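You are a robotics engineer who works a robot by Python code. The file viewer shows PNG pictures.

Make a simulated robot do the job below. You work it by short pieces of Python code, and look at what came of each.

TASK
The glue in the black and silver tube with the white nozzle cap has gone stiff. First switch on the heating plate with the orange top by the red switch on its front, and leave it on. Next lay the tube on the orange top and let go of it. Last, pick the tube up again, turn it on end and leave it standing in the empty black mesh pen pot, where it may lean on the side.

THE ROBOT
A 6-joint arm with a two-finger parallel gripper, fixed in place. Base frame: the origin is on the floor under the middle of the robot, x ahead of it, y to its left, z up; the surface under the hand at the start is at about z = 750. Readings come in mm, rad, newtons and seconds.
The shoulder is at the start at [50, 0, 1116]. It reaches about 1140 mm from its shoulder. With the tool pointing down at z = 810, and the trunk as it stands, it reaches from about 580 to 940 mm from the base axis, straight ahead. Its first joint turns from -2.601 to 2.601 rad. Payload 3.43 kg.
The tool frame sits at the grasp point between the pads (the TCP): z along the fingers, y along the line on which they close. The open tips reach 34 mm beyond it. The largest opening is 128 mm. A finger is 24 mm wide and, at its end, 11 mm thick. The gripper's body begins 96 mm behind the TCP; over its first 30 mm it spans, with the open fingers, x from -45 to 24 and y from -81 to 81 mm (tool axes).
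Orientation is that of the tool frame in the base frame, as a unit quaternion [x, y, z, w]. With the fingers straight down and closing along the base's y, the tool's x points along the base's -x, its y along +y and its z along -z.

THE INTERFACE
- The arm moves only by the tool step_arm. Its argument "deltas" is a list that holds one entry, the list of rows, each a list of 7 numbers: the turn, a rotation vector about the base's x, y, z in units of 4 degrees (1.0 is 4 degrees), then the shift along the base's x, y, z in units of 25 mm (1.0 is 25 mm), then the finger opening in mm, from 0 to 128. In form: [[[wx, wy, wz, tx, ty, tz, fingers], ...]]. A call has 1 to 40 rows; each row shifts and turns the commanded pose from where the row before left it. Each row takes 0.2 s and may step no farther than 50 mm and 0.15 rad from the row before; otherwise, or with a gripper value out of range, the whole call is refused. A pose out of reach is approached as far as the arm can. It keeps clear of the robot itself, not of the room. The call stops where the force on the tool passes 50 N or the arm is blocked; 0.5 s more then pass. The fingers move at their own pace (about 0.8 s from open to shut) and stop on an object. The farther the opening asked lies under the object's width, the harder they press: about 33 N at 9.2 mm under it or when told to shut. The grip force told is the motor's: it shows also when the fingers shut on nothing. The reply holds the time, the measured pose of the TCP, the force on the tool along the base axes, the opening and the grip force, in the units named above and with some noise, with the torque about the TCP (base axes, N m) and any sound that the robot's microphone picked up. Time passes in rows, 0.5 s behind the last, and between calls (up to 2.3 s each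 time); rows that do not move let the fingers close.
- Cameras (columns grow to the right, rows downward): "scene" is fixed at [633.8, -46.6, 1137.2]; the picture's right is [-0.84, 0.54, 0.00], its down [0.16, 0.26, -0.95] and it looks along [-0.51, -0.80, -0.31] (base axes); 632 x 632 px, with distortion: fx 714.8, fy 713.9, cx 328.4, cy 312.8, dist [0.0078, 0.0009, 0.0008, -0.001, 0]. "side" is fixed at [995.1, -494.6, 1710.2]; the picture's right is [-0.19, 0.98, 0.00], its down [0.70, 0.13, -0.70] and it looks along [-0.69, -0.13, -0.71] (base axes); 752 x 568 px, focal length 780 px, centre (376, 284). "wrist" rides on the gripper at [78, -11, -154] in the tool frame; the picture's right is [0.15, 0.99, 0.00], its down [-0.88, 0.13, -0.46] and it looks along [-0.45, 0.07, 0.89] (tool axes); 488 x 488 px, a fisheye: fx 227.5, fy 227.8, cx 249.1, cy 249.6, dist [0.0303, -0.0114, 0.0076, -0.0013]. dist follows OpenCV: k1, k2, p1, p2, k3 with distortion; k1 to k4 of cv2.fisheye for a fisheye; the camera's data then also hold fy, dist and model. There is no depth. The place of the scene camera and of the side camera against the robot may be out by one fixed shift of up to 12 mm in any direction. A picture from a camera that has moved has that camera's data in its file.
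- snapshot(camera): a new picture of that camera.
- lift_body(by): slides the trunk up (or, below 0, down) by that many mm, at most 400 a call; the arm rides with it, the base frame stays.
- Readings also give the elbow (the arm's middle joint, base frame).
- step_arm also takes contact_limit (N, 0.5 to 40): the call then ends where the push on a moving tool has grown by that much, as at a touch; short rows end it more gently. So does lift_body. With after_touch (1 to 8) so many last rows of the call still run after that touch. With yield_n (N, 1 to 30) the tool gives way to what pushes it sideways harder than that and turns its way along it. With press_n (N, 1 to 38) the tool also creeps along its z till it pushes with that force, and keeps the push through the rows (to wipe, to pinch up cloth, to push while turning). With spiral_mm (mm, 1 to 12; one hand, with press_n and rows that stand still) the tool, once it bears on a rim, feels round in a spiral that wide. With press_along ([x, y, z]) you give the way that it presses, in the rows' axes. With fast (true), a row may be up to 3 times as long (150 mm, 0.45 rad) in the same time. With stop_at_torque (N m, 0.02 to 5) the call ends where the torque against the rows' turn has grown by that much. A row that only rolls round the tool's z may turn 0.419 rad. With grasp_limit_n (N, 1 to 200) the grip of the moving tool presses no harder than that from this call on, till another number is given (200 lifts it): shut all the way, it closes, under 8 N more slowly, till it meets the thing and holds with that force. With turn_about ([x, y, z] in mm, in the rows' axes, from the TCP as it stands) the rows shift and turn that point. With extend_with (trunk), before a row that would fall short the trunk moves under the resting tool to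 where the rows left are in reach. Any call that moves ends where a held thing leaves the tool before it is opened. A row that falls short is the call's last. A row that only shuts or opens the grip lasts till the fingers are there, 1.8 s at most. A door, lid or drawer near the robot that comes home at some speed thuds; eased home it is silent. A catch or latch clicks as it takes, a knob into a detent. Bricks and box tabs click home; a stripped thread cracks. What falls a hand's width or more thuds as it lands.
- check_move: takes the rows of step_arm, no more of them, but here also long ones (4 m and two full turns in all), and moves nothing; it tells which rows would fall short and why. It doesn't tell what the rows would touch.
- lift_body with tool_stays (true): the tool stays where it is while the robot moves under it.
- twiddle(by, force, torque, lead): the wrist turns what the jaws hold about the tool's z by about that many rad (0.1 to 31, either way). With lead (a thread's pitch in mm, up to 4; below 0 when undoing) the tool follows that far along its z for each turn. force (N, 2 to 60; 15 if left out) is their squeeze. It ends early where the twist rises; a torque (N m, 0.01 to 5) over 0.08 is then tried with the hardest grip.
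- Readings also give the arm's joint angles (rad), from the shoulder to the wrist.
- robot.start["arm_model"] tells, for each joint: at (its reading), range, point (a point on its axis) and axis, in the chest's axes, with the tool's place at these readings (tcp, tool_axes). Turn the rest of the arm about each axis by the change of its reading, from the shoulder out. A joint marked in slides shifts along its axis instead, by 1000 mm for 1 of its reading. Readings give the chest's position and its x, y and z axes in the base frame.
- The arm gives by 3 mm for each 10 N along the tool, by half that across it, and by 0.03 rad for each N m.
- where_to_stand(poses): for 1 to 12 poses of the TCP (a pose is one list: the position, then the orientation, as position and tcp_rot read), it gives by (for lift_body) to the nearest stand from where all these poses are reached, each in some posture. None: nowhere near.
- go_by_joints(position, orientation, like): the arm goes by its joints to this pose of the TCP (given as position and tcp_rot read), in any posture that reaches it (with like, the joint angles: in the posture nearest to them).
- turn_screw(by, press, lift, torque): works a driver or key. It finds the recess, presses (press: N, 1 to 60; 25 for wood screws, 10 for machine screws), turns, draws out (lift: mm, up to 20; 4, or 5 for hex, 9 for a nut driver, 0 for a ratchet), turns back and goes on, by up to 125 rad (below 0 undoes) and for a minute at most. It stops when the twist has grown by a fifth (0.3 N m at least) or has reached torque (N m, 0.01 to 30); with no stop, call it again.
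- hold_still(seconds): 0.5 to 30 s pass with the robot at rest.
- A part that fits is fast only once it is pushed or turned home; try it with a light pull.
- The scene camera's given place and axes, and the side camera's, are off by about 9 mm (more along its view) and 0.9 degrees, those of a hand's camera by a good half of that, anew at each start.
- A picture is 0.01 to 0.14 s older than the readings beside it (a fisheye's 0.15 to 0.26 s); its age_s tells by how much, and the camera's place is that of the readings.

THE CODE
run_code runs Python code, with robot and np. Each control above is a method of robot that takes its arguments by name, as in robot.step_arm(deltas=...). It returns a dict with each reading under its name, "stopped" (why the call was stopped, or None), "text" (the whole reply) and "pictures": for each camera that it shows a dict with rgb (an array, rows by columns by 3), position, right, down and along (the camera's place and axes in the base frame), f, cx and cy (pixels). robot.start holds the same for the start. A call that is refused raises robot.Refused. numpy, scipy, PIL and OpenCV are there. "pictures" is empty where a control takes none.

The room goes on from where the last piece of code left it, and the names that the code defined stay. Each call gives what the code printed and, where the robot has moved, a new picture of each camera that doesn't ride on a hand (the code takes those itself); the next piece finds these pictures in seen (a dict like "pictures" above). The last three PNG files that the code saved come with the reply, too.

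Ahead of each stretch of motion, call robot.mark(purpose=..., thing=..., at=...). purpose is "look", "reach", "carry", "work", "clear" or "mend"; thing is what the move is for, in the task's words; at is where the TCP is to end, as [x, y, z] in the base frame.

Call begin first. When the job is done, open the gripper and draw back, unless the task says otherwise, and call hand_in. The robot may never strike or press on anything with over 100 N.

Request:
begin()

```text
The code runs in /workdir/runs/start0.
t: 0.0
position: [-103.7, -613.9, 1024.8]
tcp_rot: [0.0, 1.0, 0.0, 0.0]
ft_force: [-0.7, 0.2, -0.7]
torque: [0.0, 0.01, -0.04]
width: 128.2
gripper_force: 0.1
joint angles: [1.815, 1.812, 0.0, 0.131, 0.0, -1.812, -1.813]
elbow: [-77.3, -517.3, 1248.2]
trunk travel left (down, up): [-591.0, 119.0]
chest position: [-0.3, -0.1, 1114.8]
chest axes: [[1.0, -0.0004, 0.0003], [0.0004, 1.0, 0.0], [-0.0003, 0.0, 1.0]]
at 0 s; pictures: scene, side
```

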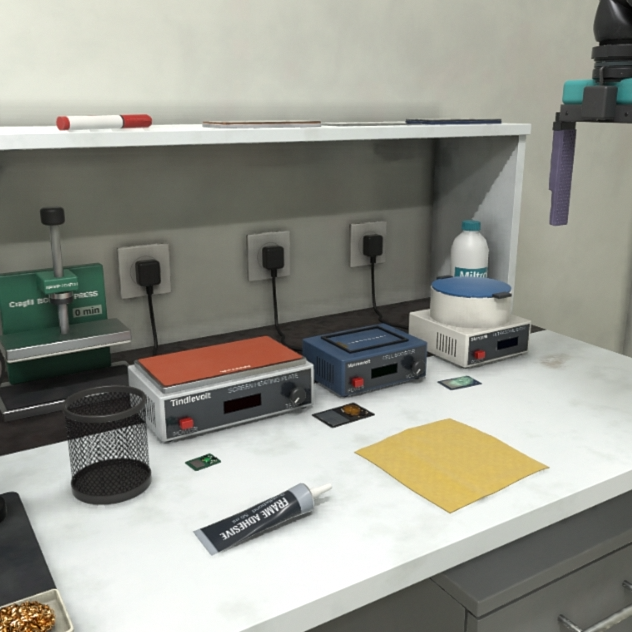

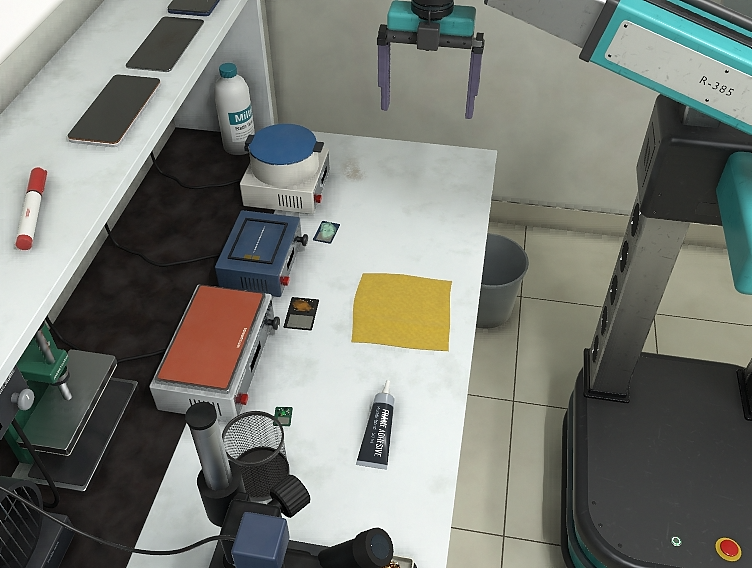

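```python
import numpy as np, cv2, json
from PIL import Image
st=robot.start
for k,v in st.items():
    if k not in('pictures','text'): print(k,v)
for c,p in st['pictures'].items():
    print(c,{k:v for k,v in p.items() if k!='rgb'})
w=robot.snapshot(camera='wrist')
print(w['text'])
p=w['pictures']['wrist']
print({k:v for k,v in p.items() if k!='rgb'})
def crop(p,box,s,name):
    im=Image.fromarray(p['rgb']).crop(box); im=im.resize((im.width*s,im.height*s),Image.BICUBIC); im.save(name)
crop(p,(0,0,488,488),2,'w.png')
S0=st['pictures']['scene'];D0=st['pictures']['side'];W0=p
crop(S0,(40,320,360,580),4,'a.png')
crop(D0,(130,270,430,520),4,'b.png')
```

```text
stopped None
t 0.0
position [-103.7, -613.9, 1024.8]
tcp_rot [0.0, 1.0, 0.0, 0.0]
ft_force [-0.7, 0.2, -0.7]
torque [0.0, 0.01, -0.04]
width 128.2
gripper_force 0.1
joint angles [1.815, 1.812, 0.0, 0.131, 0.0, -1.812, -1.813]
elbow [-77.3, -517.3, 1248.2]
trunk travel left (down, up) [-591.0, 119.0]
chest position [-0.3, -0.1, 1114.8]
chest axes [[1.0, -0.0004, 0.0003], [0.0004, 1.0, 0.0], [-0.0003, 0.0, 1.0]]
arm_model {'at': [1.81462, 1.81235, 0.0, 0.13107, 0.0, -1.81235, -1.81427], 'range': [[-2.56563, 2.56563], [0.66323, 2.40855], [0.0, 0.0], [0.0, 0.38397], [-2.86234, 2.86234], [-2.00713, 2.00713], [-3.00197, 3.00197]], 'point': [[50.3, 0.0, -129.9], [50.3, 0.0, 0.1], [-43.5, -376.9, 95.9], [-78.9, -519.2, 132.0], [-78.9, -519.2, 132.0], [-102.3, -613.4, 156.0], [-102.3, -613.4, 91.0]], 'axis': [[-0.0003, 0.0, -1.0], [-0.9704, 0.2415, 0.0002], [0.0, 0.0, 0.0], [-0.2344, -0.9422, 0.2393], [-0.2344, -0.9422, 0.2393], [-0.9704, 0.2415, 0.0003], [-0.0003, -0.0001, -1.0]], 'slides': [False, False, False, True, False, False, False], 'tcp': [-102.4, -613.4, -90.0], 'tool_axes': [[-1.0, 0.0004, 0.0003], [0.0004, 1.0, -0.0001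], [-0.0003, -0.0001, -1.0]]}
scene {'position': array([ 633.8,  -46.6, 1137.2]), 'right': array([-0.8428,  0.5383,  0.    ]), 'down': array([ 0.1642,  0.2571, -0.9523]), 'along': array([-0.5126, -0.8026, -0.3051]), 'f': 714.8, 'cx': 328.4, 'cy': 312.8, 'fy': 713.9, 'dist': array([ 0.0078,  0.0009,  0.0008, -0.001 ,  0.    ]), 'model': 'radial', 'age_s': 0.059}
wrist {'position': array([-180.4, -625.1, 1178.9]), 'right': array([-1.464e-01,  9.892e-01,  9.000e-04]), 'down': array([0.8808, 0.1299, 0.4554]), 'along': array([ 0.4503,  0.0674, -0.8902]), 'f': 227.5, 'cx': 249.1, 'cy': 249.6, 'fy': 227.8, 'dist': array([ 0.0303, -0.0114,  0.0076, -0.0013]), 'model': 'fisheye', 'age_s': 0.203}
side {'position': array([ 995.1, -494.6, 1710.2]), 'right': array([-0.1877,  0.9822,  0.    ]), 'down': array([ 0.6986,  0.1335, -0.703 ]), 'along': array([-0.6905, -0.1319, -0.7112]), 'f': 780.3, 'cx': 376.0, 'cy': 284.0, 'age_s': 0.095}
taken
{'position': array([-180.4, -625.1, 1178.9]), 'right': array([-1.464e-01,  9.892e-01,  9.000e-04]), 'down': array([0.8808, 0.1299, 0.4554]), 'along': array([ 0.4503,  0.0674, -0.8902]), 'f': 227.5, 'cx': 249.1, 'cy': 249.6, 'fy': 227.8, 'dist': array([ 0.0303, -0.0114,  0.0076, -0.0013]), 'model': 'fisheye', 'age_s': 0.203}
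at 0 s; pictures: w.png, a.png, b.png
```

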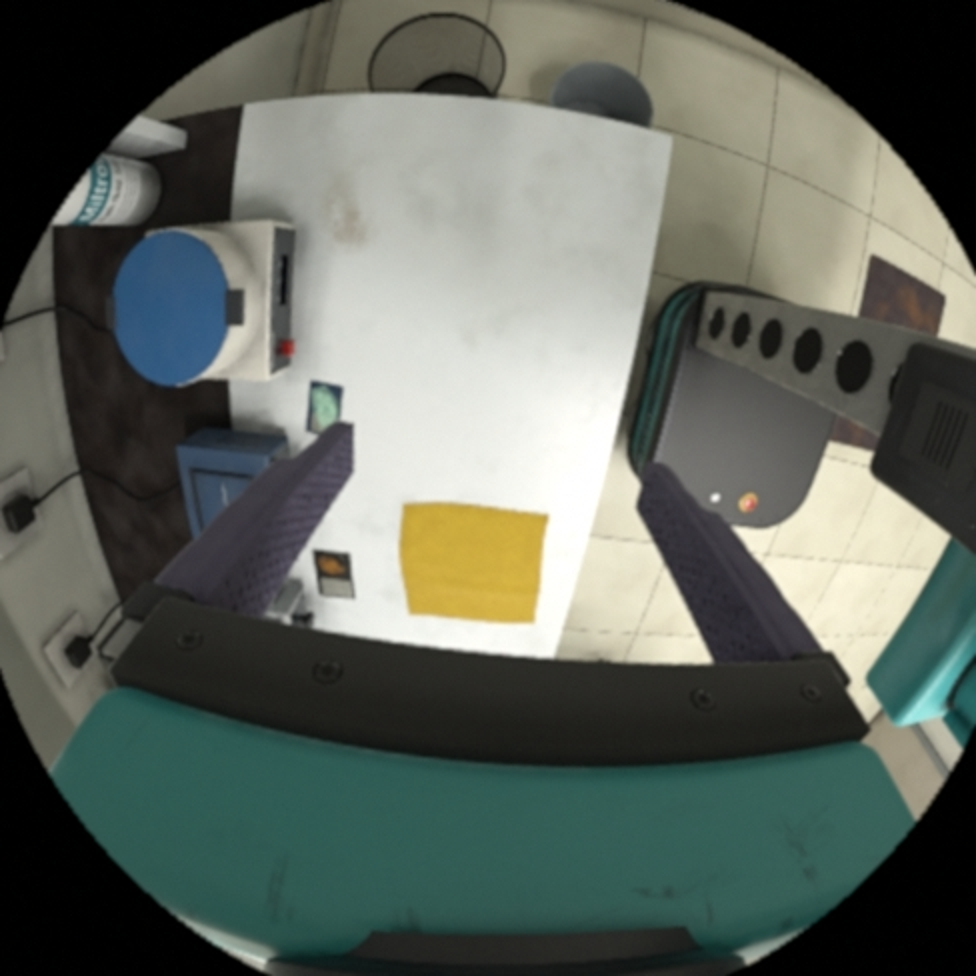

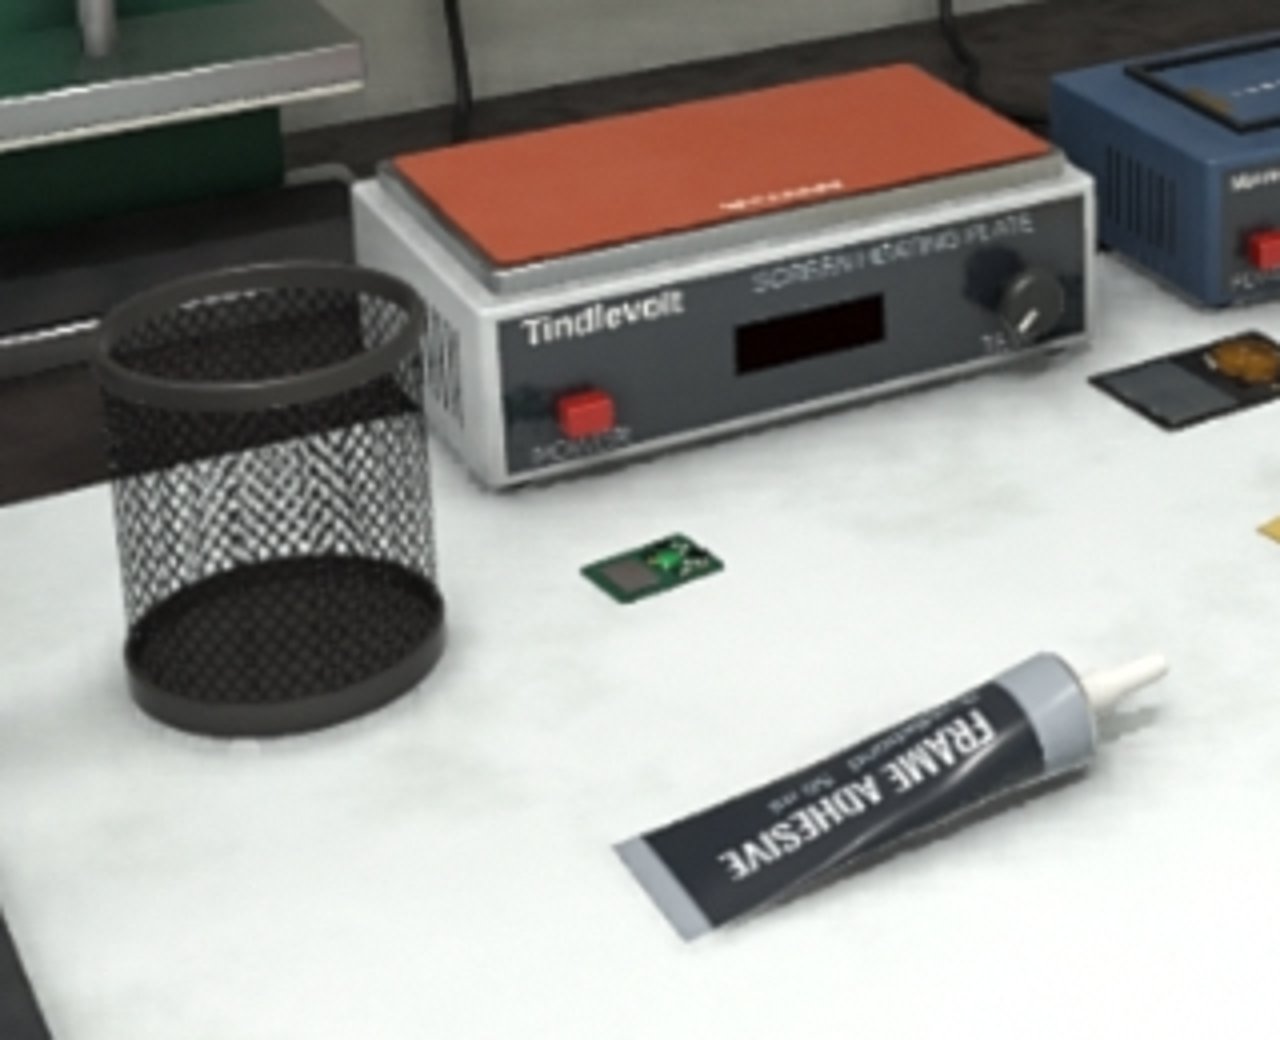

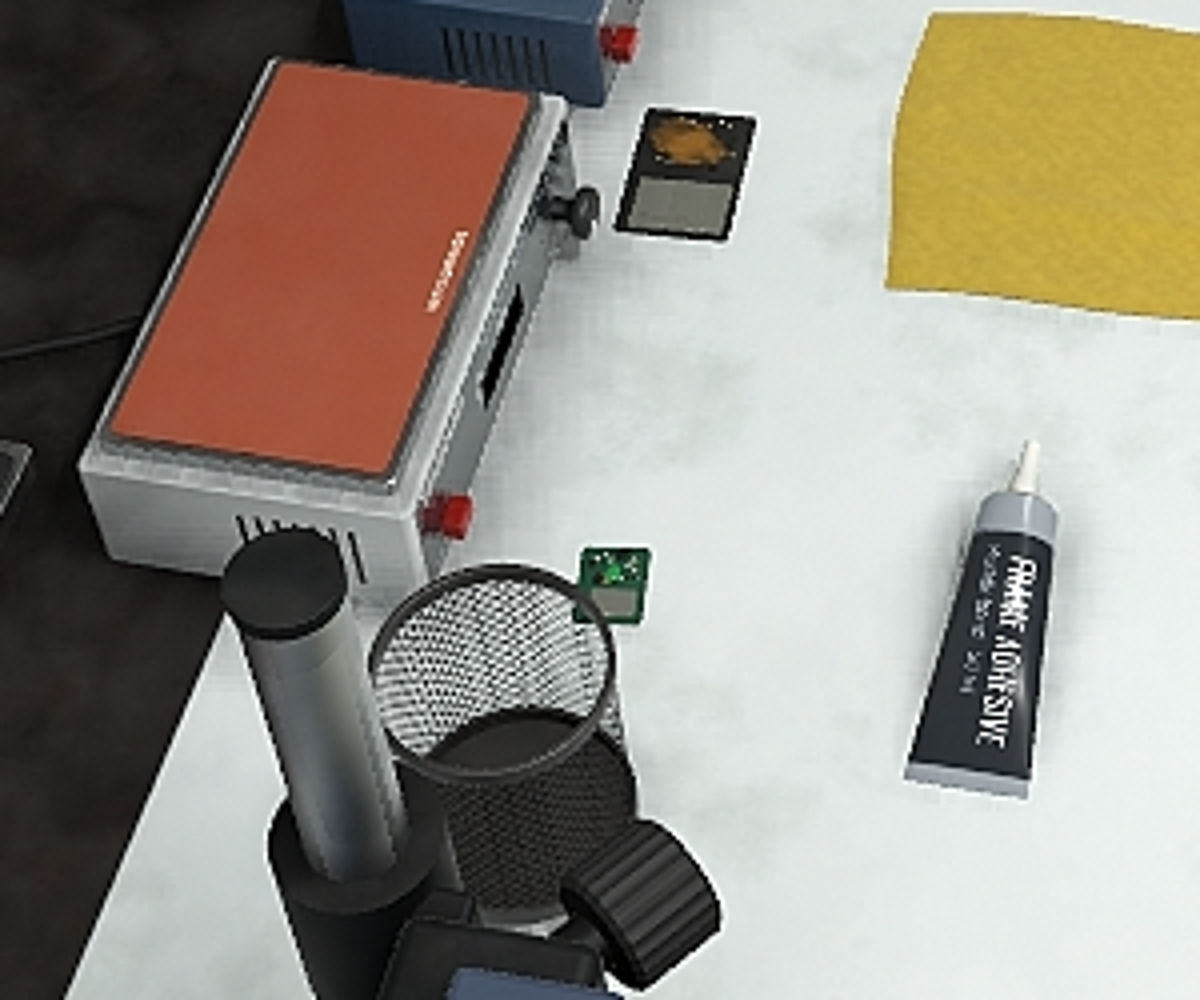

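```python
from scipy.spatial.transform import Rotation as Rot
from scipy.optimize import least_squares
np.set_printoptions(precision=3,suppress=True)
def KR(p):
    K=np.array([[p['f'],0,p['cx']],[0,p.get('fy',p['f']),p['cy']],[0,0,1.]])
    R=np.array([p['right'],p['down'],p['along']],float)
    u,s,vt=np.linalg.svd(R)
    return K,u@vt
def ray(p,uv):
    K,R=KR(p); a=np.array([[uv]],float)
    if p.get('model')=='fisheye': n=cv2.fisheye.undistortPoints(a,K,np.array(p['dist']))[0,0]
    elif 'dist' in p: n=cv2.undistortPoints(a,K,np.array(p['dist']))[0,0]
    else: n=np.array([(uv[0]-K[0,2])/K[0,0],(uv[1]-K[1,2])/K[1,1]])
    d=R.T@np.array([n[0],n[1],1]); return np.array(p['position'],float),d/np.linalg.norm(d)
def proj(p,X):
    K,R=KR(p); X=np.atleast_2d(np.array(X,float)); c=(X-p['position'])@R.T
    if p.get('model')=='fisheye':
        r=np.hypot(c[:,0],c[:,1]); th=np.arctan2(r,c[:,2]); k=p['dist']
        td=th*(1+k[0]*th**2+k[1]*th**4+k[2]*th**6+k[3]*th**8)
        o=np.c_[K[0,0]*td*c[:,0]/r+K[0,2],K[1,1]*td*c[:,1]/r+K[1,2]]
    else:
        o=cv2.projectPoints(c,np.zeros(3),np.zeros(3),K,np.array(p.get('dist',np.zeros(5)),float))[0][:,0]
    return o if len(o)>1 else o[0]
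def onz(p,uv,z):
    o,d=ray(p,uv); return o+d*(z-o[2])/d[2]
def tri(*obs):
    A=np.zeros((3,3));b=np.zeros(3);rs=[ray(p,uv) for p,uv in obs]
    for o,d in rs:
        M=np.eye(3)-np.outer(d,d);A+=M;b+=M@o
    X=np.linalg.solve(A,b)
    return X,[round(float(np.linalg.norm(np.cross(X-o,d))),1) for o,d in rs]
sa=lambda x,y:(40+x/4-.375,320+y/4-.375)
sb=lambda x,y:(130+x/4-.375,270+y/4-.375)
pts={'orFL':(sa(497,266),sb(385,473)),'orBL':(sa(390,160),sb(110,432)),'orBR':(sa(906,64),sb(279,61)),'orFR':(sa(1052,148),sb(532,94)),
'btn':(sa(588,414),sb(468,517)),'tip':(sa(1166,662),sb(1031,442)),'crimp1':(sa(613,846),sb(905,778)),'crimp2':(sa(686,940),sb(1028,798)),
'pcb1':(sa(625,603),sb(641,624)),'pcb2':(sa(724,565),sb(651,548)),'pcb3':(sa(678,533),sb(582,548)),
'card1':(sa(1089,381),sb(613,231)),'card2':(sa(1168,430),sb(727,241)),'card3':(sa(1252,331),sb(648,108)),'cloth':(sa(1258,528),sb(887,286)),
'pot':(sa(262,328),sb(491,670)),'knob':(sa(1035,305),sb(590,212))}
for k,(a,b) in pts.items():
    print(k,*tri((S0,a),(D0,b)),onz(S0,a,750),onz(D0,b,750))
crop(S0,(316,0,632,316),4,'a.png')
crop(D0,(200,0,520,260),4,'b.png')
crop(S0,(316,270,632,586),4,'c.png')
```

```text
orFL [ 360.393 -841.112  786.143] [8.1, 8.1] [ 343.397 -911.822  750.   ] [ 325.31  -856.264  750.   ]
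orBL [ 359.506 -948.019  784.913] [7.2, 7.2] [  342.217 -1026.246   750.   ] [ 326.42  -967.029  750.   ]
orBR [ 157.994 -956.811  778.39 ] [7.4, 7.4] [  132.987 -1017.441   750.   ] [ 122.258 -972.149  750.   ]
orFR [ 158.697 -846.876  780.556] [7.5, 7.5] [ 130.906 -905.312  750.   ] [ 120.827 -859.069  750.   ]
btn [ 341.639 -821.106  739.091] [8.2, 8.2] [ 359.398 -791.4    750.   ] [ 339.181 -818.863  750.   ]
tip [ 257.324 -619.325  727.008] [8.4, 8.4] [ 288.929 -581.363  750.   ] [ 264.342 -616.353  750.   ]
crimp1 [ 409.367 -637.158  716.53 ] [9.3, 9.3] [ 436.768 -583.467  750.   ] [ 418.649 -633.595  750.   ]
crimp2 [ 409.589 -591.763  717.279] [9.3, 9.3] [ 436.637 -543.016  750.   ] [ 418.413 -589.615  750.   ]
pcb1 [ 360.1   -750.048  713.546] [8.5, 8.5] [ 392.837 -682.404  750.   ] [ 373.531 -741.986  750.   ]
pcb2 [ 325.91  -755.684  713.266] [9.1, 9.1] [ 362.691 -686.646  750.   ] [ 340.002 -747.261  750.   ]
pcb3 [ 329.6   -782.246  712.295] [8.5, 8.5] [ 366.026 -709.605  750.   ] [ 344.851 -772.635  750.   ]
card1 [ 161.48  -818.145  704.123] [7.9, 7.9] [ 221.578 -729.662  750.   ] [ 189.789 -803.96   750.   ]
card2 [ 160.674 -768.18   706.757] [8.3, 8.3] [ 218.972 -688.967  750.   ] [ 186.307 -756.713  750.   ]
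card3 [  88.909 -822.919  703.707] [8.7, 8.7] [ 158.997 -732.563  750.   ] [ 119.536 -808.175  750.   ]
cloth [ 173.756 -695.915  707.794] [8.7, 8.7] [ 230.089 -625.846  750.   ] [ 197.622 -687.415  750.   ]
pot [ 451.39  -768.65   815.322] [6.9, 6.9] [ 423.846 -905.058  750.   ] [ 402.956 -790.12   750.   ]
knob [ 181.536 -819.614  737.507] [8.2, 8.2] [ 207.229 -787.091  750.   ] [ 181.476 -816.096  750.   ]
at 0 s; pictures: a.png, b.png, c.png
```

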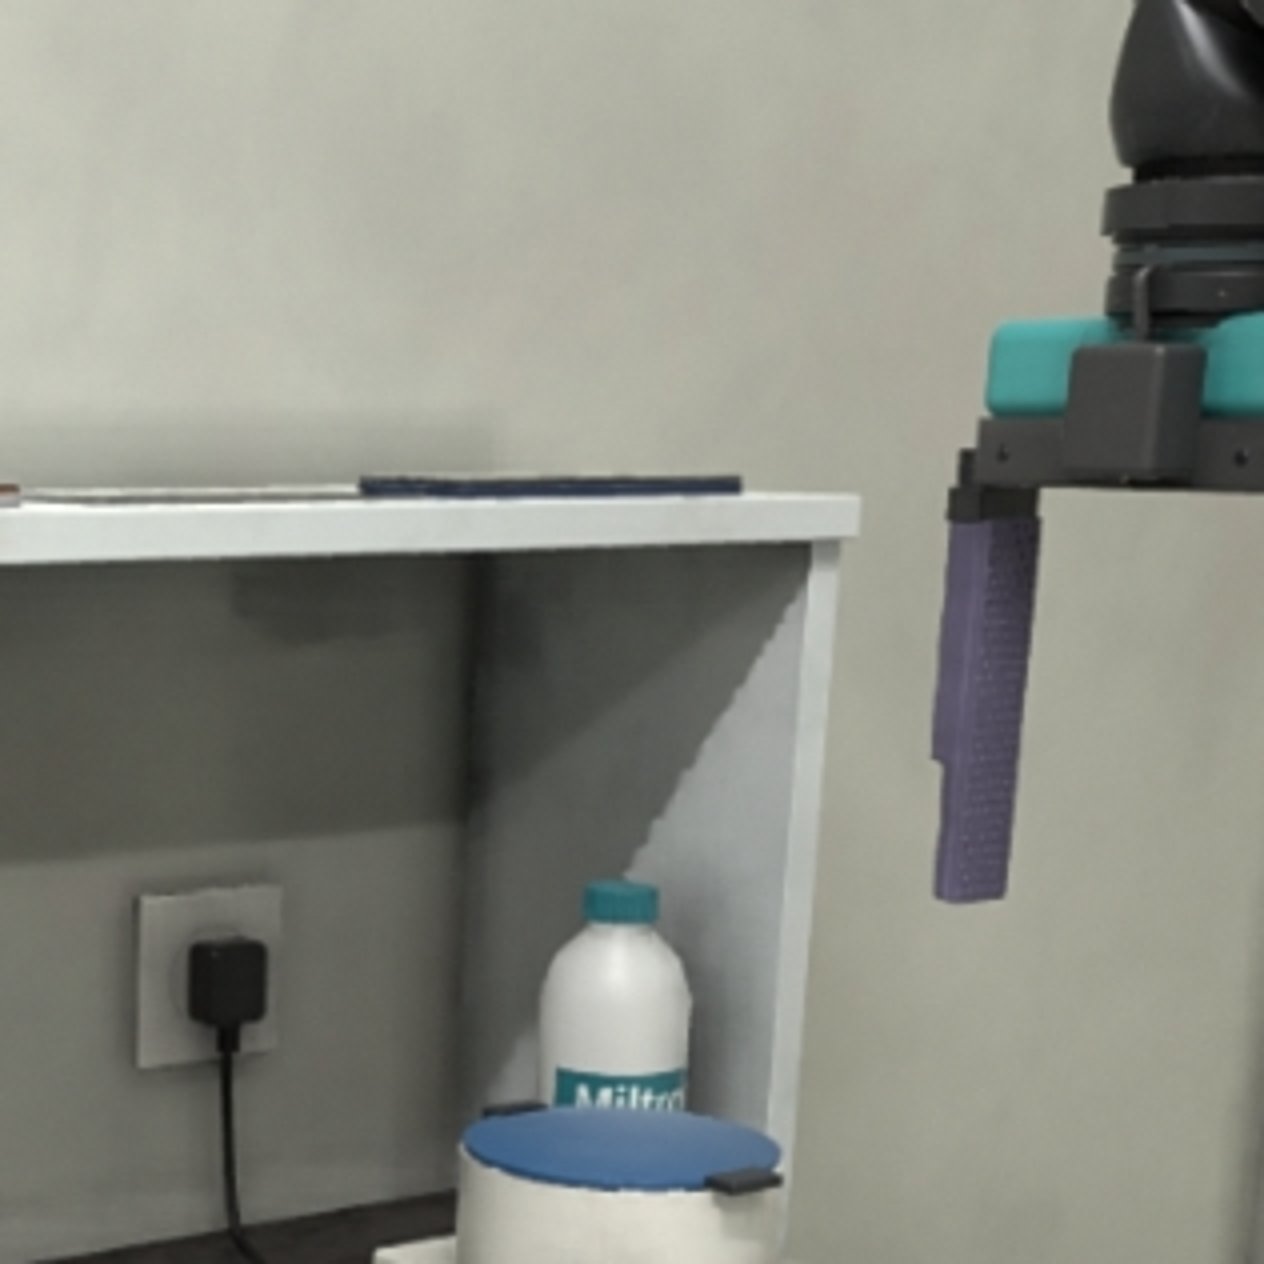

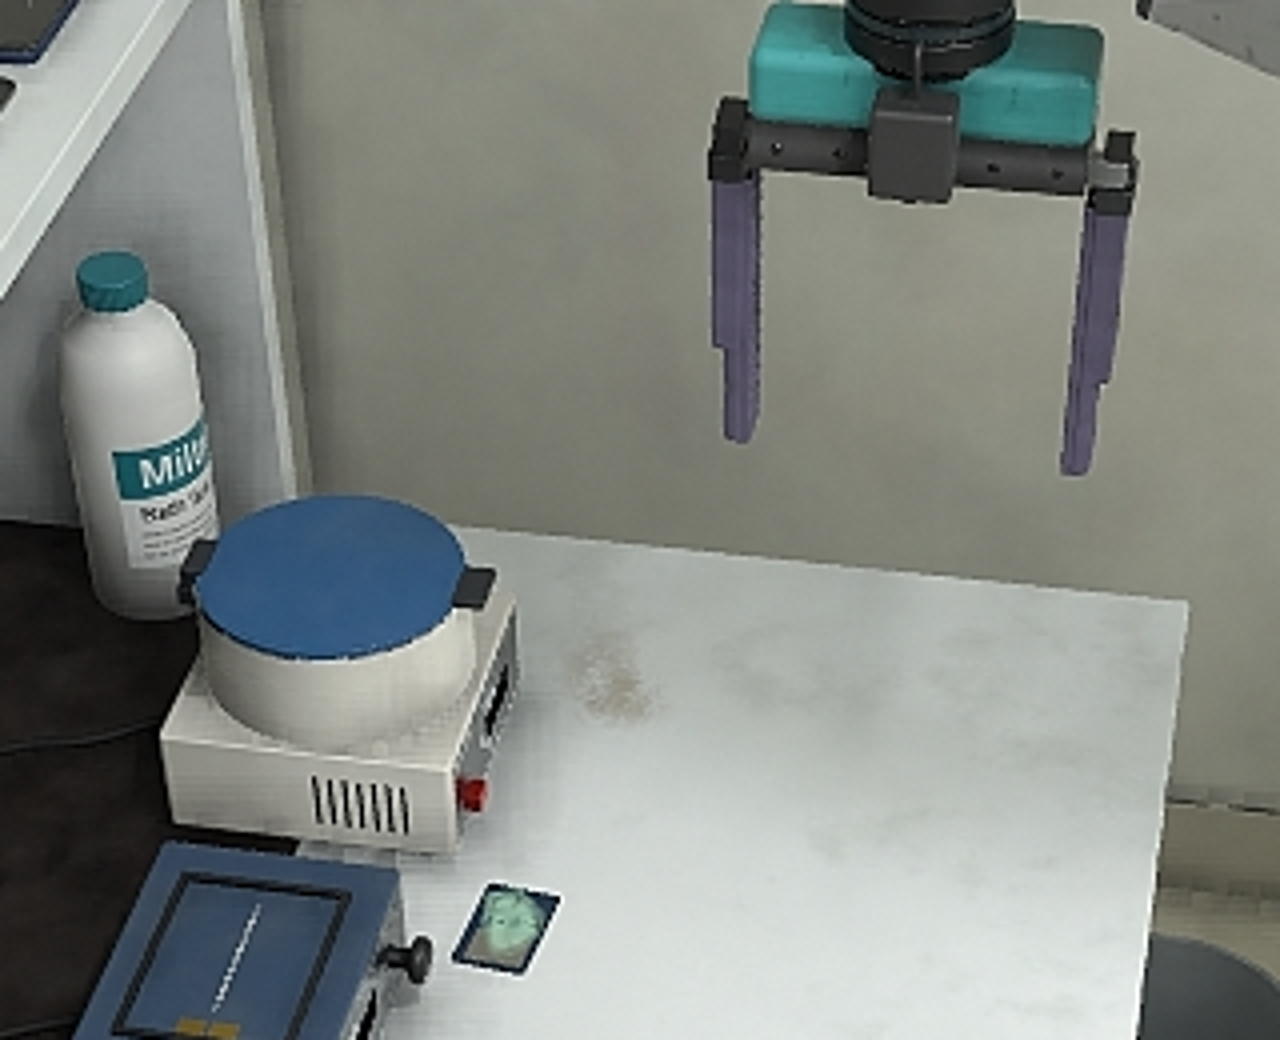

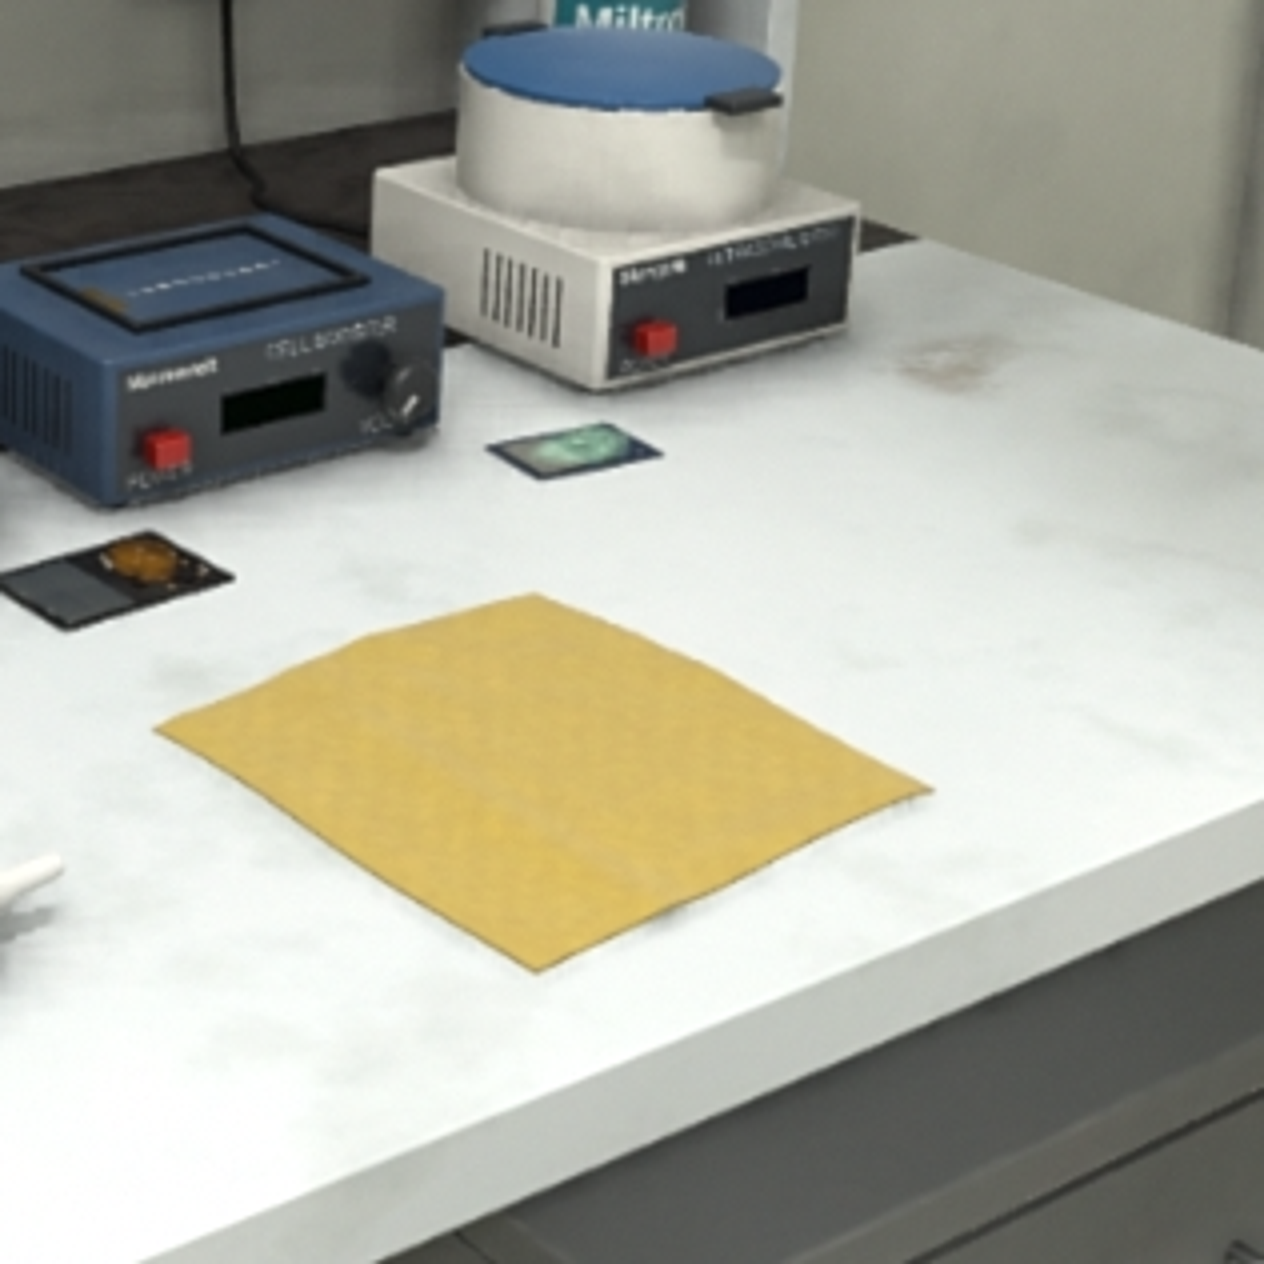

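```python
def avg(cam,n=6):
    ps=[robot.snapshot(camera=cam)['pictures'][cam] for i in range(n)]
    q=dict(ps[-1]); q['rgb']=np.mean([x['rgb'] for x in ps],0).astype(np.uint8)
    for k in('position','right','down','along'): q[k]=np.mean([x[k] for x in ps],0)
    return q
W0=avg('wrist')
crop(W0,(100,160,340,340),5,'a.png')
crop(D0,(290,200,510,380),6,'b.png')
crop(W0,(20,30,350,210),4,'c.png')
tcp=np.array(st['position'])
for s in(-1,1):
  for dx in(-12,12):
    X=tcp+[dx,s*64,-34]
    print(s,dx,(proj(S0,X)-[316,0]+.375)*4,(proj(D0,X)-[200,0]+.375)*4,(proj(W0,X)-[100,160]+.4)*5)
```

```text
-1 -12 [942.778 807.362] [773.597 431.446] [397.032 248.466]
-1 12 [892.008 813.613] [763.544 463.033] [393.959 372.077]
1 -12 [1289.723  865.26 ] [1079.65   463.649] [1101.024  346.674]
1 12 [1237.719  873.166] [1073.458  496.076] [1067.421  461.706]
at 0 s; pictures: a.png, b.png, c.png
```

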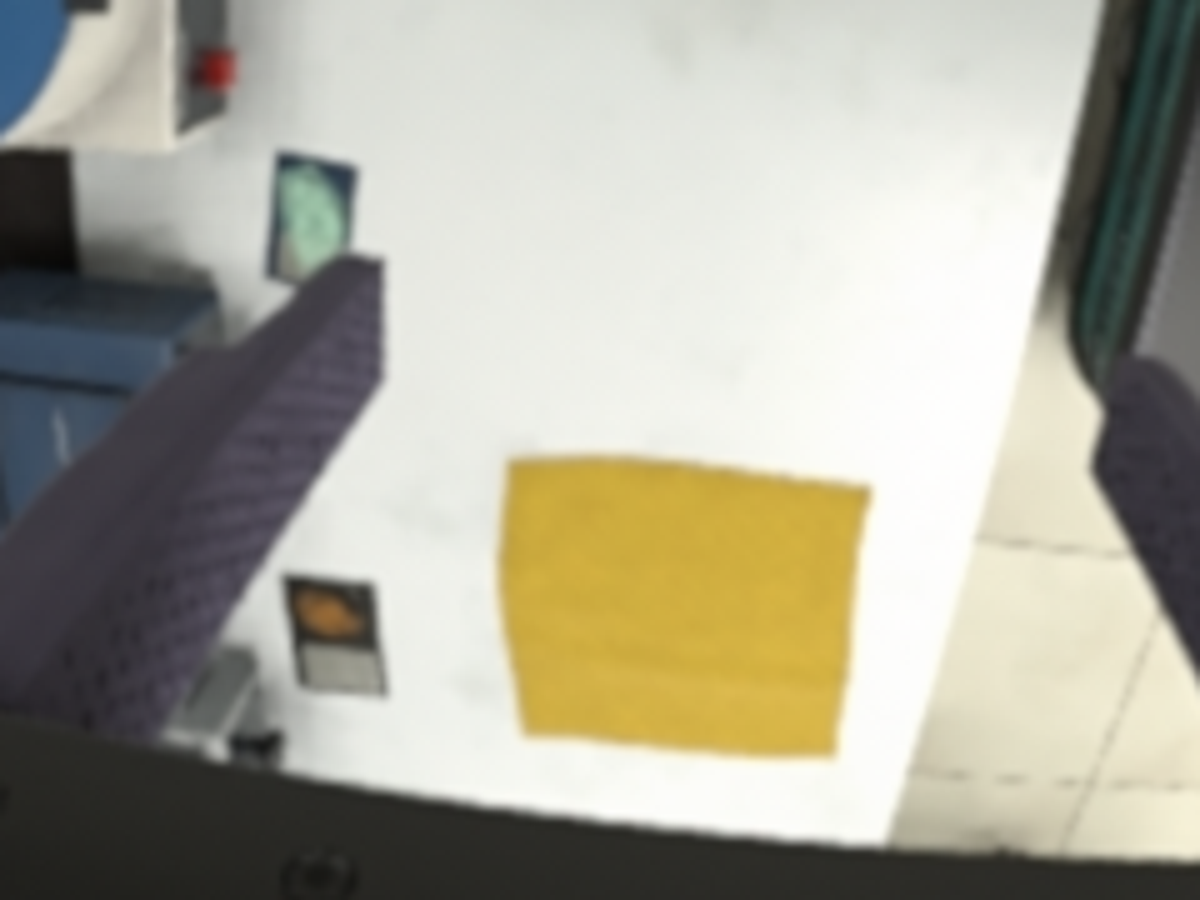

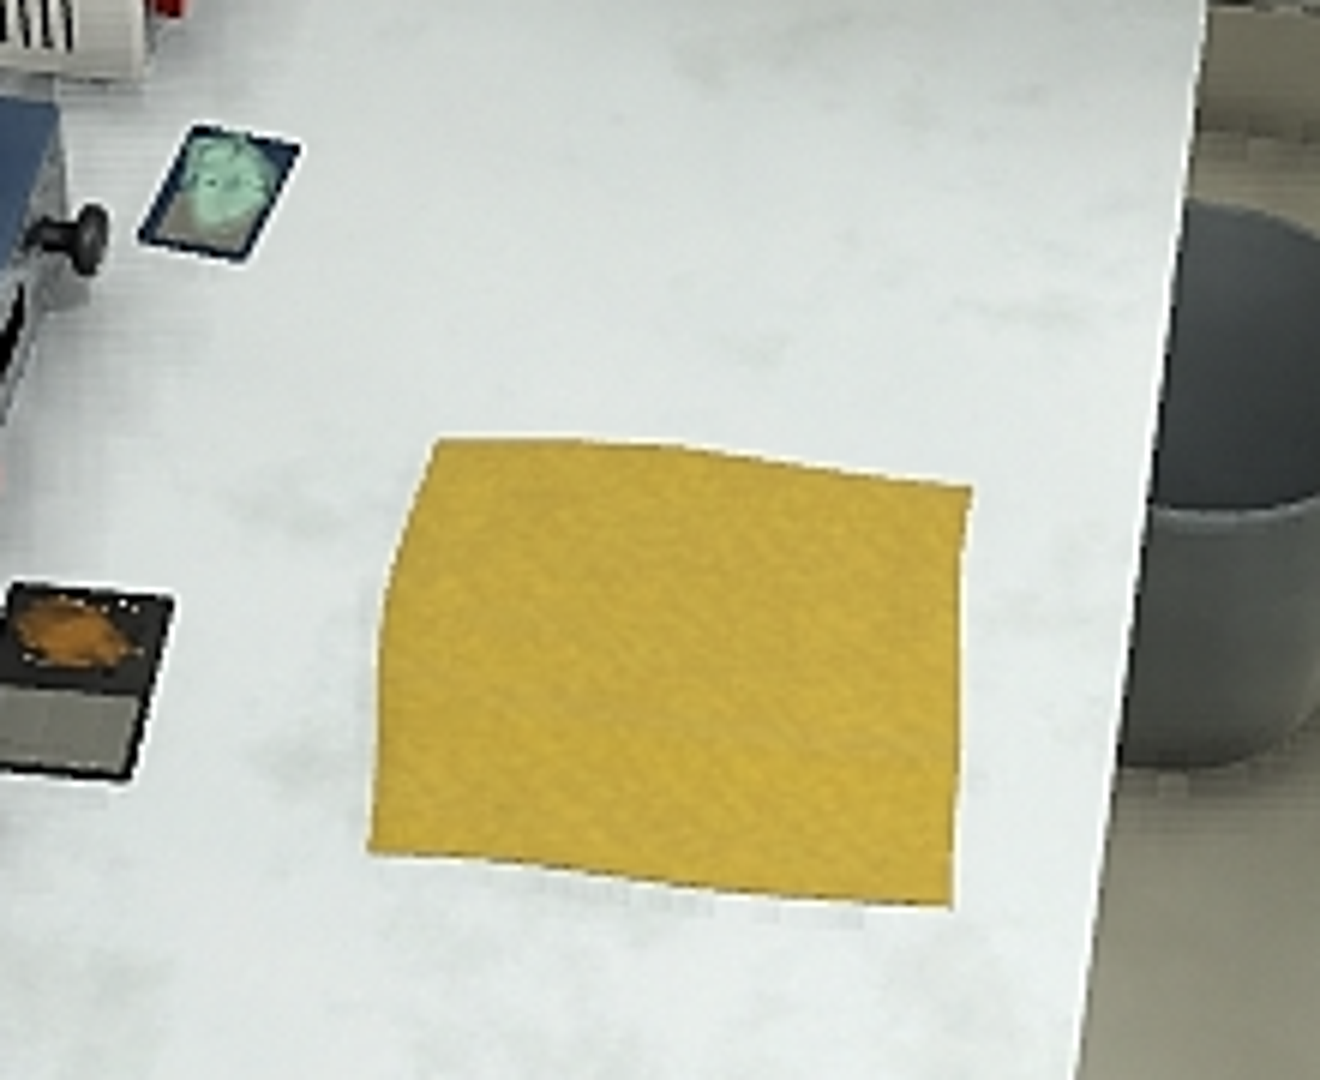

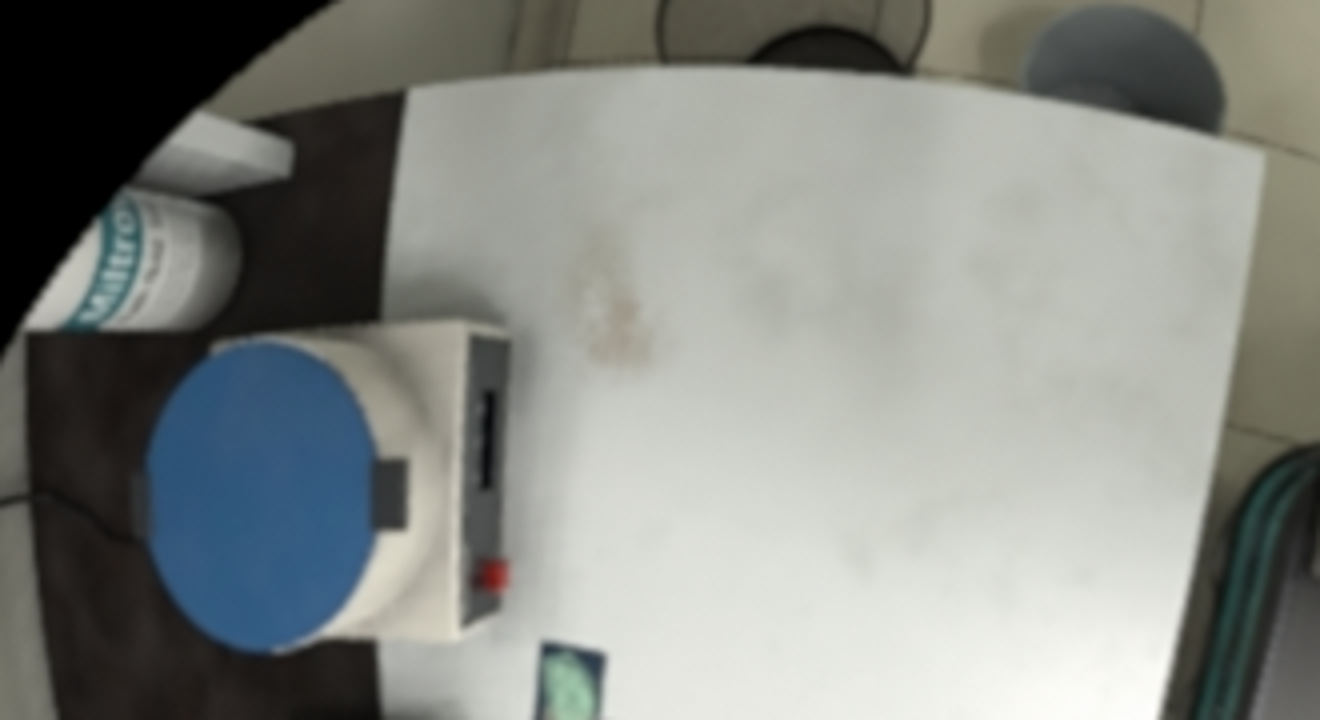

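```python
def cv(x0,y0,s): return lambda x,y:(x0+(x+.5)/s-.5,y0+(y+.5)/s-.5)
s1=cv(316,0,4); s2=cv(316,270,4); d1=cv(200,0,4); d2=cv(290,200,6); w1=cv(100,160,5); w2=cv(20,30,4)
def pose(r): return np.array(r['position'],float),Rot.from_quat(r['tcp_rot'])
S0['cam']='scene';D0['cam']='side';W0['cam']='wrist'
V={'S':S0,'D':D0,'W0':W0}
OB={k:{'S':a,'D':b} for k,(a,b) in pts.items() if k not in('pot','knob','btn')}
OB['card1']['W0']=w1(302,691);OB['card2']['W0']=w1(387,696);OB['card3']['W0']=w1(283,575);OB['cloth']['W0']=w1(524,737)
OB['card4']={'S':s2(236,577),'D':d2(176,595),'W0':w1(374,581)}
OB['cloth2']={'S':s2(534,592),'D':d2(438,438),'W0':w1(509,460)}
OB['cloth3']={'S':s2(935,790),'D':d2(973,487),'W0':w1(872,487)}
OB['cloth4']={'S':s2(537,971),'D':d2(952,908),'W0':w1(835,757)}
OB['g1']={'S':s2(485,449),'D':d2(138,240),'W0':w1(267,279)}
OB['g2']={'S':s2(607,422),'D':d2(194,125),'W0':w1(278,151)}
OB['g3']={'S':s2(664,455),'D':d2(303,142),'W0':w1(358,167)}
OB['g4']={'S':s2(538,479),'D':d2(244,264)}
OB['tc']={'D':d1(1188,602),'W0':w2(1266,154)}
OB['tm']={'S':s2(921,238),'W0':w2(409,89)}
OB['wb']={'S':s2(657,339),'D':d1(481,795),'W0':w1(226,70)}
OB['wtop']={'S':s2(602,262),'D':d1(450,770),'W0':w1(168,150)}
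OB['cap']={'S':s1(621,885),'D':d1(112,270)}
FLAT={k:1.5 for k in['pcb1','pcb2','pcb3','card1','card2','card3','card4','cloth','cloth2','cloth3','cloth4','g1','g2','g3','g4']};FLAT.update(tc=0,tm=0)
KN=[('S',s1(955,903),tcp+[12,-64,-34]),('S',s1(1005,897),tcp+[-12,-64,-34]),('D',d1(749,443),tcp+[12,-64,-34]),('D',d1(1061,474),tcp+[12,64,-34]),
('W0',w1(383,260),tcp+[-12,-64,-34]),('W0',w1(384,378),tcp+[12,-64,-34]),('W0',w1(1125,357),tcp+[-12,64,-34]),('W0',w1(1092,465),tcp+[12,64,-34])]
def corr(p,c):
    K,R=KR(p); q=dict(p); R2=Rot.from_rotvec(c[3:]).as_matrix()@R
    q['position']=np.array(p['position'])+R.T@c[:3]; q['right'],q['down'],q['along']=R2; return q
CI={'scene':0,'side':1,'wrist':2}
def BA(ztp=(750,15),verbose=True):
    names=list(OB)
    x0=np.r_[np.zeros(18),745,np.concatenate([tri(*[(V[v],uv) for v,uv in OB[n].items()])[0] for n in names])]
    def res(x):
        C={v:corr(p,x[6*CI[p['cam']]:][:6]) for v,p in V.items()}
        P=dict(zip(names,x[19:].reshape(-1,3))); r=[]
        for v in V:
            ns=[n for n in names if v in OB[n]]
            if ns: r+=list(((proj(C[v],[P[n] for n in ns])-np.array([OB[n][v] for n in ns]))/.5).ravel())
        for v,uv,X in KN: r+=list((proj(C[v],X)-uv)/(1.5 if v[0]=='W' else .8))
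        for n,h in FLAT.items(): r.append((P[n][2]-x[18]-h)/1.)
        zo=[P[n][2] for n in names if n.startswith('or')]; r+=list((zo-np.mean(zo))/.5)
        for i,(a,b) in enumerate([(9,.012),(9,.012),(4,.007)]):
            r+=list(x[6*i:6*i+3]/a)+list(x[6*i+3:6*i+6]/b)
        r.append((x[18]-ztp[0])/ztp[1])
        return np.array(r)
    s=least_squares(res,x0,x_scale='jac',loss='soft_l1',f_scale=2)
    x=s.x; sd=np.sqrt(np.diag(np.linalg.inv(s.jac.T@s.jac)))
    P=dict(zip(names,x[19:].reshape(-1,3)))
    print('cost',s.cost,len(s.fun),'max',np.abs(s.fun).max(),'zt',x[18],sd[18]);print(x[:18].reshape(3,6))
    if verbose:
        for i,n in enumerate(names): print(n,P[n].round(1),sd[19+3*i:][:3].round(1))
    return x[:18].reshape(3,6),x[18],P
CC,ZT,P=BA()
fix=lambda p,cam:corr(p,CC[CI[cam]])
S=fix(S0,'scene');D=fix(D0,'side')
for k in('pot','knob','btn'): print(k,tri((S,pts[k][0]),(D,pts[k][1])))
for v,uv,X in KN: print(v,proj(fix(V[v],V[v]['cam']),X)-uv)
```

```text
cost 19.693559021688394 190 max 1.8875943220021008 zt 750.1776872601198 1.6230582126018414
[[-5.277 -8.064 12.212 -0.023  0.011  0.006]
 [ 2.576 -1.351 -0.692  0.007 -0.001 -0.005]
 [-0.805 -2.755  6.603  0.004  0.001 -0.003]]
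orFL [ 382.4 -823.7  821.3] [2.7 2.6 1.6]
orBL [ 382.1 -926.2  821.5] [2.9 2.9 1.6]
orBR [ 195.1 -929.3  821.3] [2.3 2.5 1.6]
orFR [ 194.7 -825.2  821.5] [2.1 2.1 1.6]
tip [ 286.1 -609.   767.2] [2.2 2.  1.8]
crimp1 [ 427.3 -628.8  751.7] [2.8 2.5 2. ]
crimp2 [ 427.4 -585.   752.2] [2.8 2.5 2. ]
pcb1 [ 381.6 -736.5  751.6] [2.6 2.4 1.8]
pcb2 [ 349.6 -741.5  752. ] [2.5 2.4 1.8]
pcb3 [ 353.3 -766.8  751.7] [2.5 2.4 1.8]
card1 [ 199.4 -795.8  751.5] [2.  2.  1.8]
card2 [ 196.5 -750.4  751.5] [1.9 1.8 1.7]
card3 [ 131.4 -800.5  751.7] [1.7 1.8 1.7]
cloth [ 209.1 -681.2  751.9] [1.8 1.7 1.7]
card4 [ 127.5 -754.6  751.5] [1.6 1.7 1.7]
cloth2 [  53.8 -693.8  752.3] [1.4 1.4 1.7]
cloth3 [  44.  -538.4  751.5] [1.5 1.3 1.7]
cloth4 [ 199.4 -526.2  751.4] [1.9 1.7 1.8]
g1 [ -14.7 -799.9  751.1] [1.4 1.6 1.7]
g2 [ -69.1 -795.   751.6] [1.4 1.5 1.7]
g3 [ -65.7 -760.5  751.7] [1.3 1.4 1.7]
g4 [ -10.2 -765.9  751.7] [1.7 1.6 1.8]
tc [-349.3 -491.9  750.4] [2.5 1.6 1.8]
tm [-346.2 -892.4  750.4] [2.8 2.7 1.8]
wb [-104.2 -807.   774.2] [1.4 1.5 1.6]
wtop [ -80.9 -814.5  806.9] [1.3 1.5 1.5]
cap [ -265.8 -1016.7   935.1] [3.1 2.8 1.7]
pot (array([ 467.39 , -756.08 ,  845.507]), [0.5, 0.5])
knob (array([ 216.06 , -799.458,  780.388]), [0.1, 0.1])
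btn (array([ 364.648, -804.319,  776.962]), [0.1, 0.1])
S [-0.051  0.01 ]
S [ 0.27  -0.072]
D [ 0.244 -0.232]
D [-0.198 -0.017]
W0 [ 1.352 -1.152]
W0 [0.731 0.718]
W0 [-1.508 -0.755]
W0 [-1.94   1.254]
at 0 s; pictures: none, as the robot has not moved
```

```python
Sa=avg('scene');Da=avg('side')
crop(Sa,(150,390,230,460),14,'a.png')
crop(Da,(130,380,430,568),4,'b.png')
crop(Sa,(185,470,345,565),8,'c.png')
# shelf
o,d=ray(S,s1(860,496)); 
for xx in(-349,-330): print('shelf corner',o+d*(xx-o[0])/d[0])
for z in (1100,1110,1120):
    print(z,[onz(D,uv,z).round(0) for uv in [d1(0,270),d1(170,0),(0,372)]], [onz(S,uv,z).round(0) for uv in [(0,136),s1(0,512)]])
print('marker',tri((S,(59,123)),(D,(24,246))),tri((S,(151,120)),(D,(40,170))))
for uv in [(150,650),(440,690),(280,745)]:pass
print('pot rim',[onz(D,sb(*uv),845.5).round(1) for uv in[(368,670),(617,660),(500,562),(485,781)]])
print('pot base',[onz(S,sa(*uv),750).round(1) for uv in[(128,685),(445,635),(280,736)]])
```

```text
shelf corner [-349.    -969.938 1105.615]
shelf corner [-330.    -952.316 1106.304]
1100 [array([  10., -947., 1100.]), array([-212., -950., 1100.]), array([ 595., -946., 1100.])] [array([  497., -1026.,  1100.]), array([    3., -1111.,  1100.])]
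1110 [array([  26., -939., 1110.]), array([-192., -942., 1110.]), array([ 602., -938., 1110.])] [array([ 530., -791., 1110.]), array([ 156., -856., 1110.])]
1120 [array([  42., -932., 1120.]), array([-173., -935., 1120.]), array([ 608., -931., 1120.])] [array([ 562., -557., 1120.]), array([ 308., -601., 1120.])]
marker (array([  434.21 , -1000.376,  1114.391]), [1.2, 1.2]) (array([  303.502, -1047.996,  1115.725]), [1.1, 1.1])
pot rim [array([ 475.3, -795.4,  845.5]), array([ 456.8, -716.7,  845.5]), array([ 426.6, -765.4,  845.5]), array([ 507.9, -745.8,  845.5])]
pot base [array([ 506.6, -766.8,  750. ]), array([ 428.1, -748.4,  750. ]), array([ 479.9, -721.2,  750. ])]
at 0 s; pictures: a.png, b.png, c.png
```

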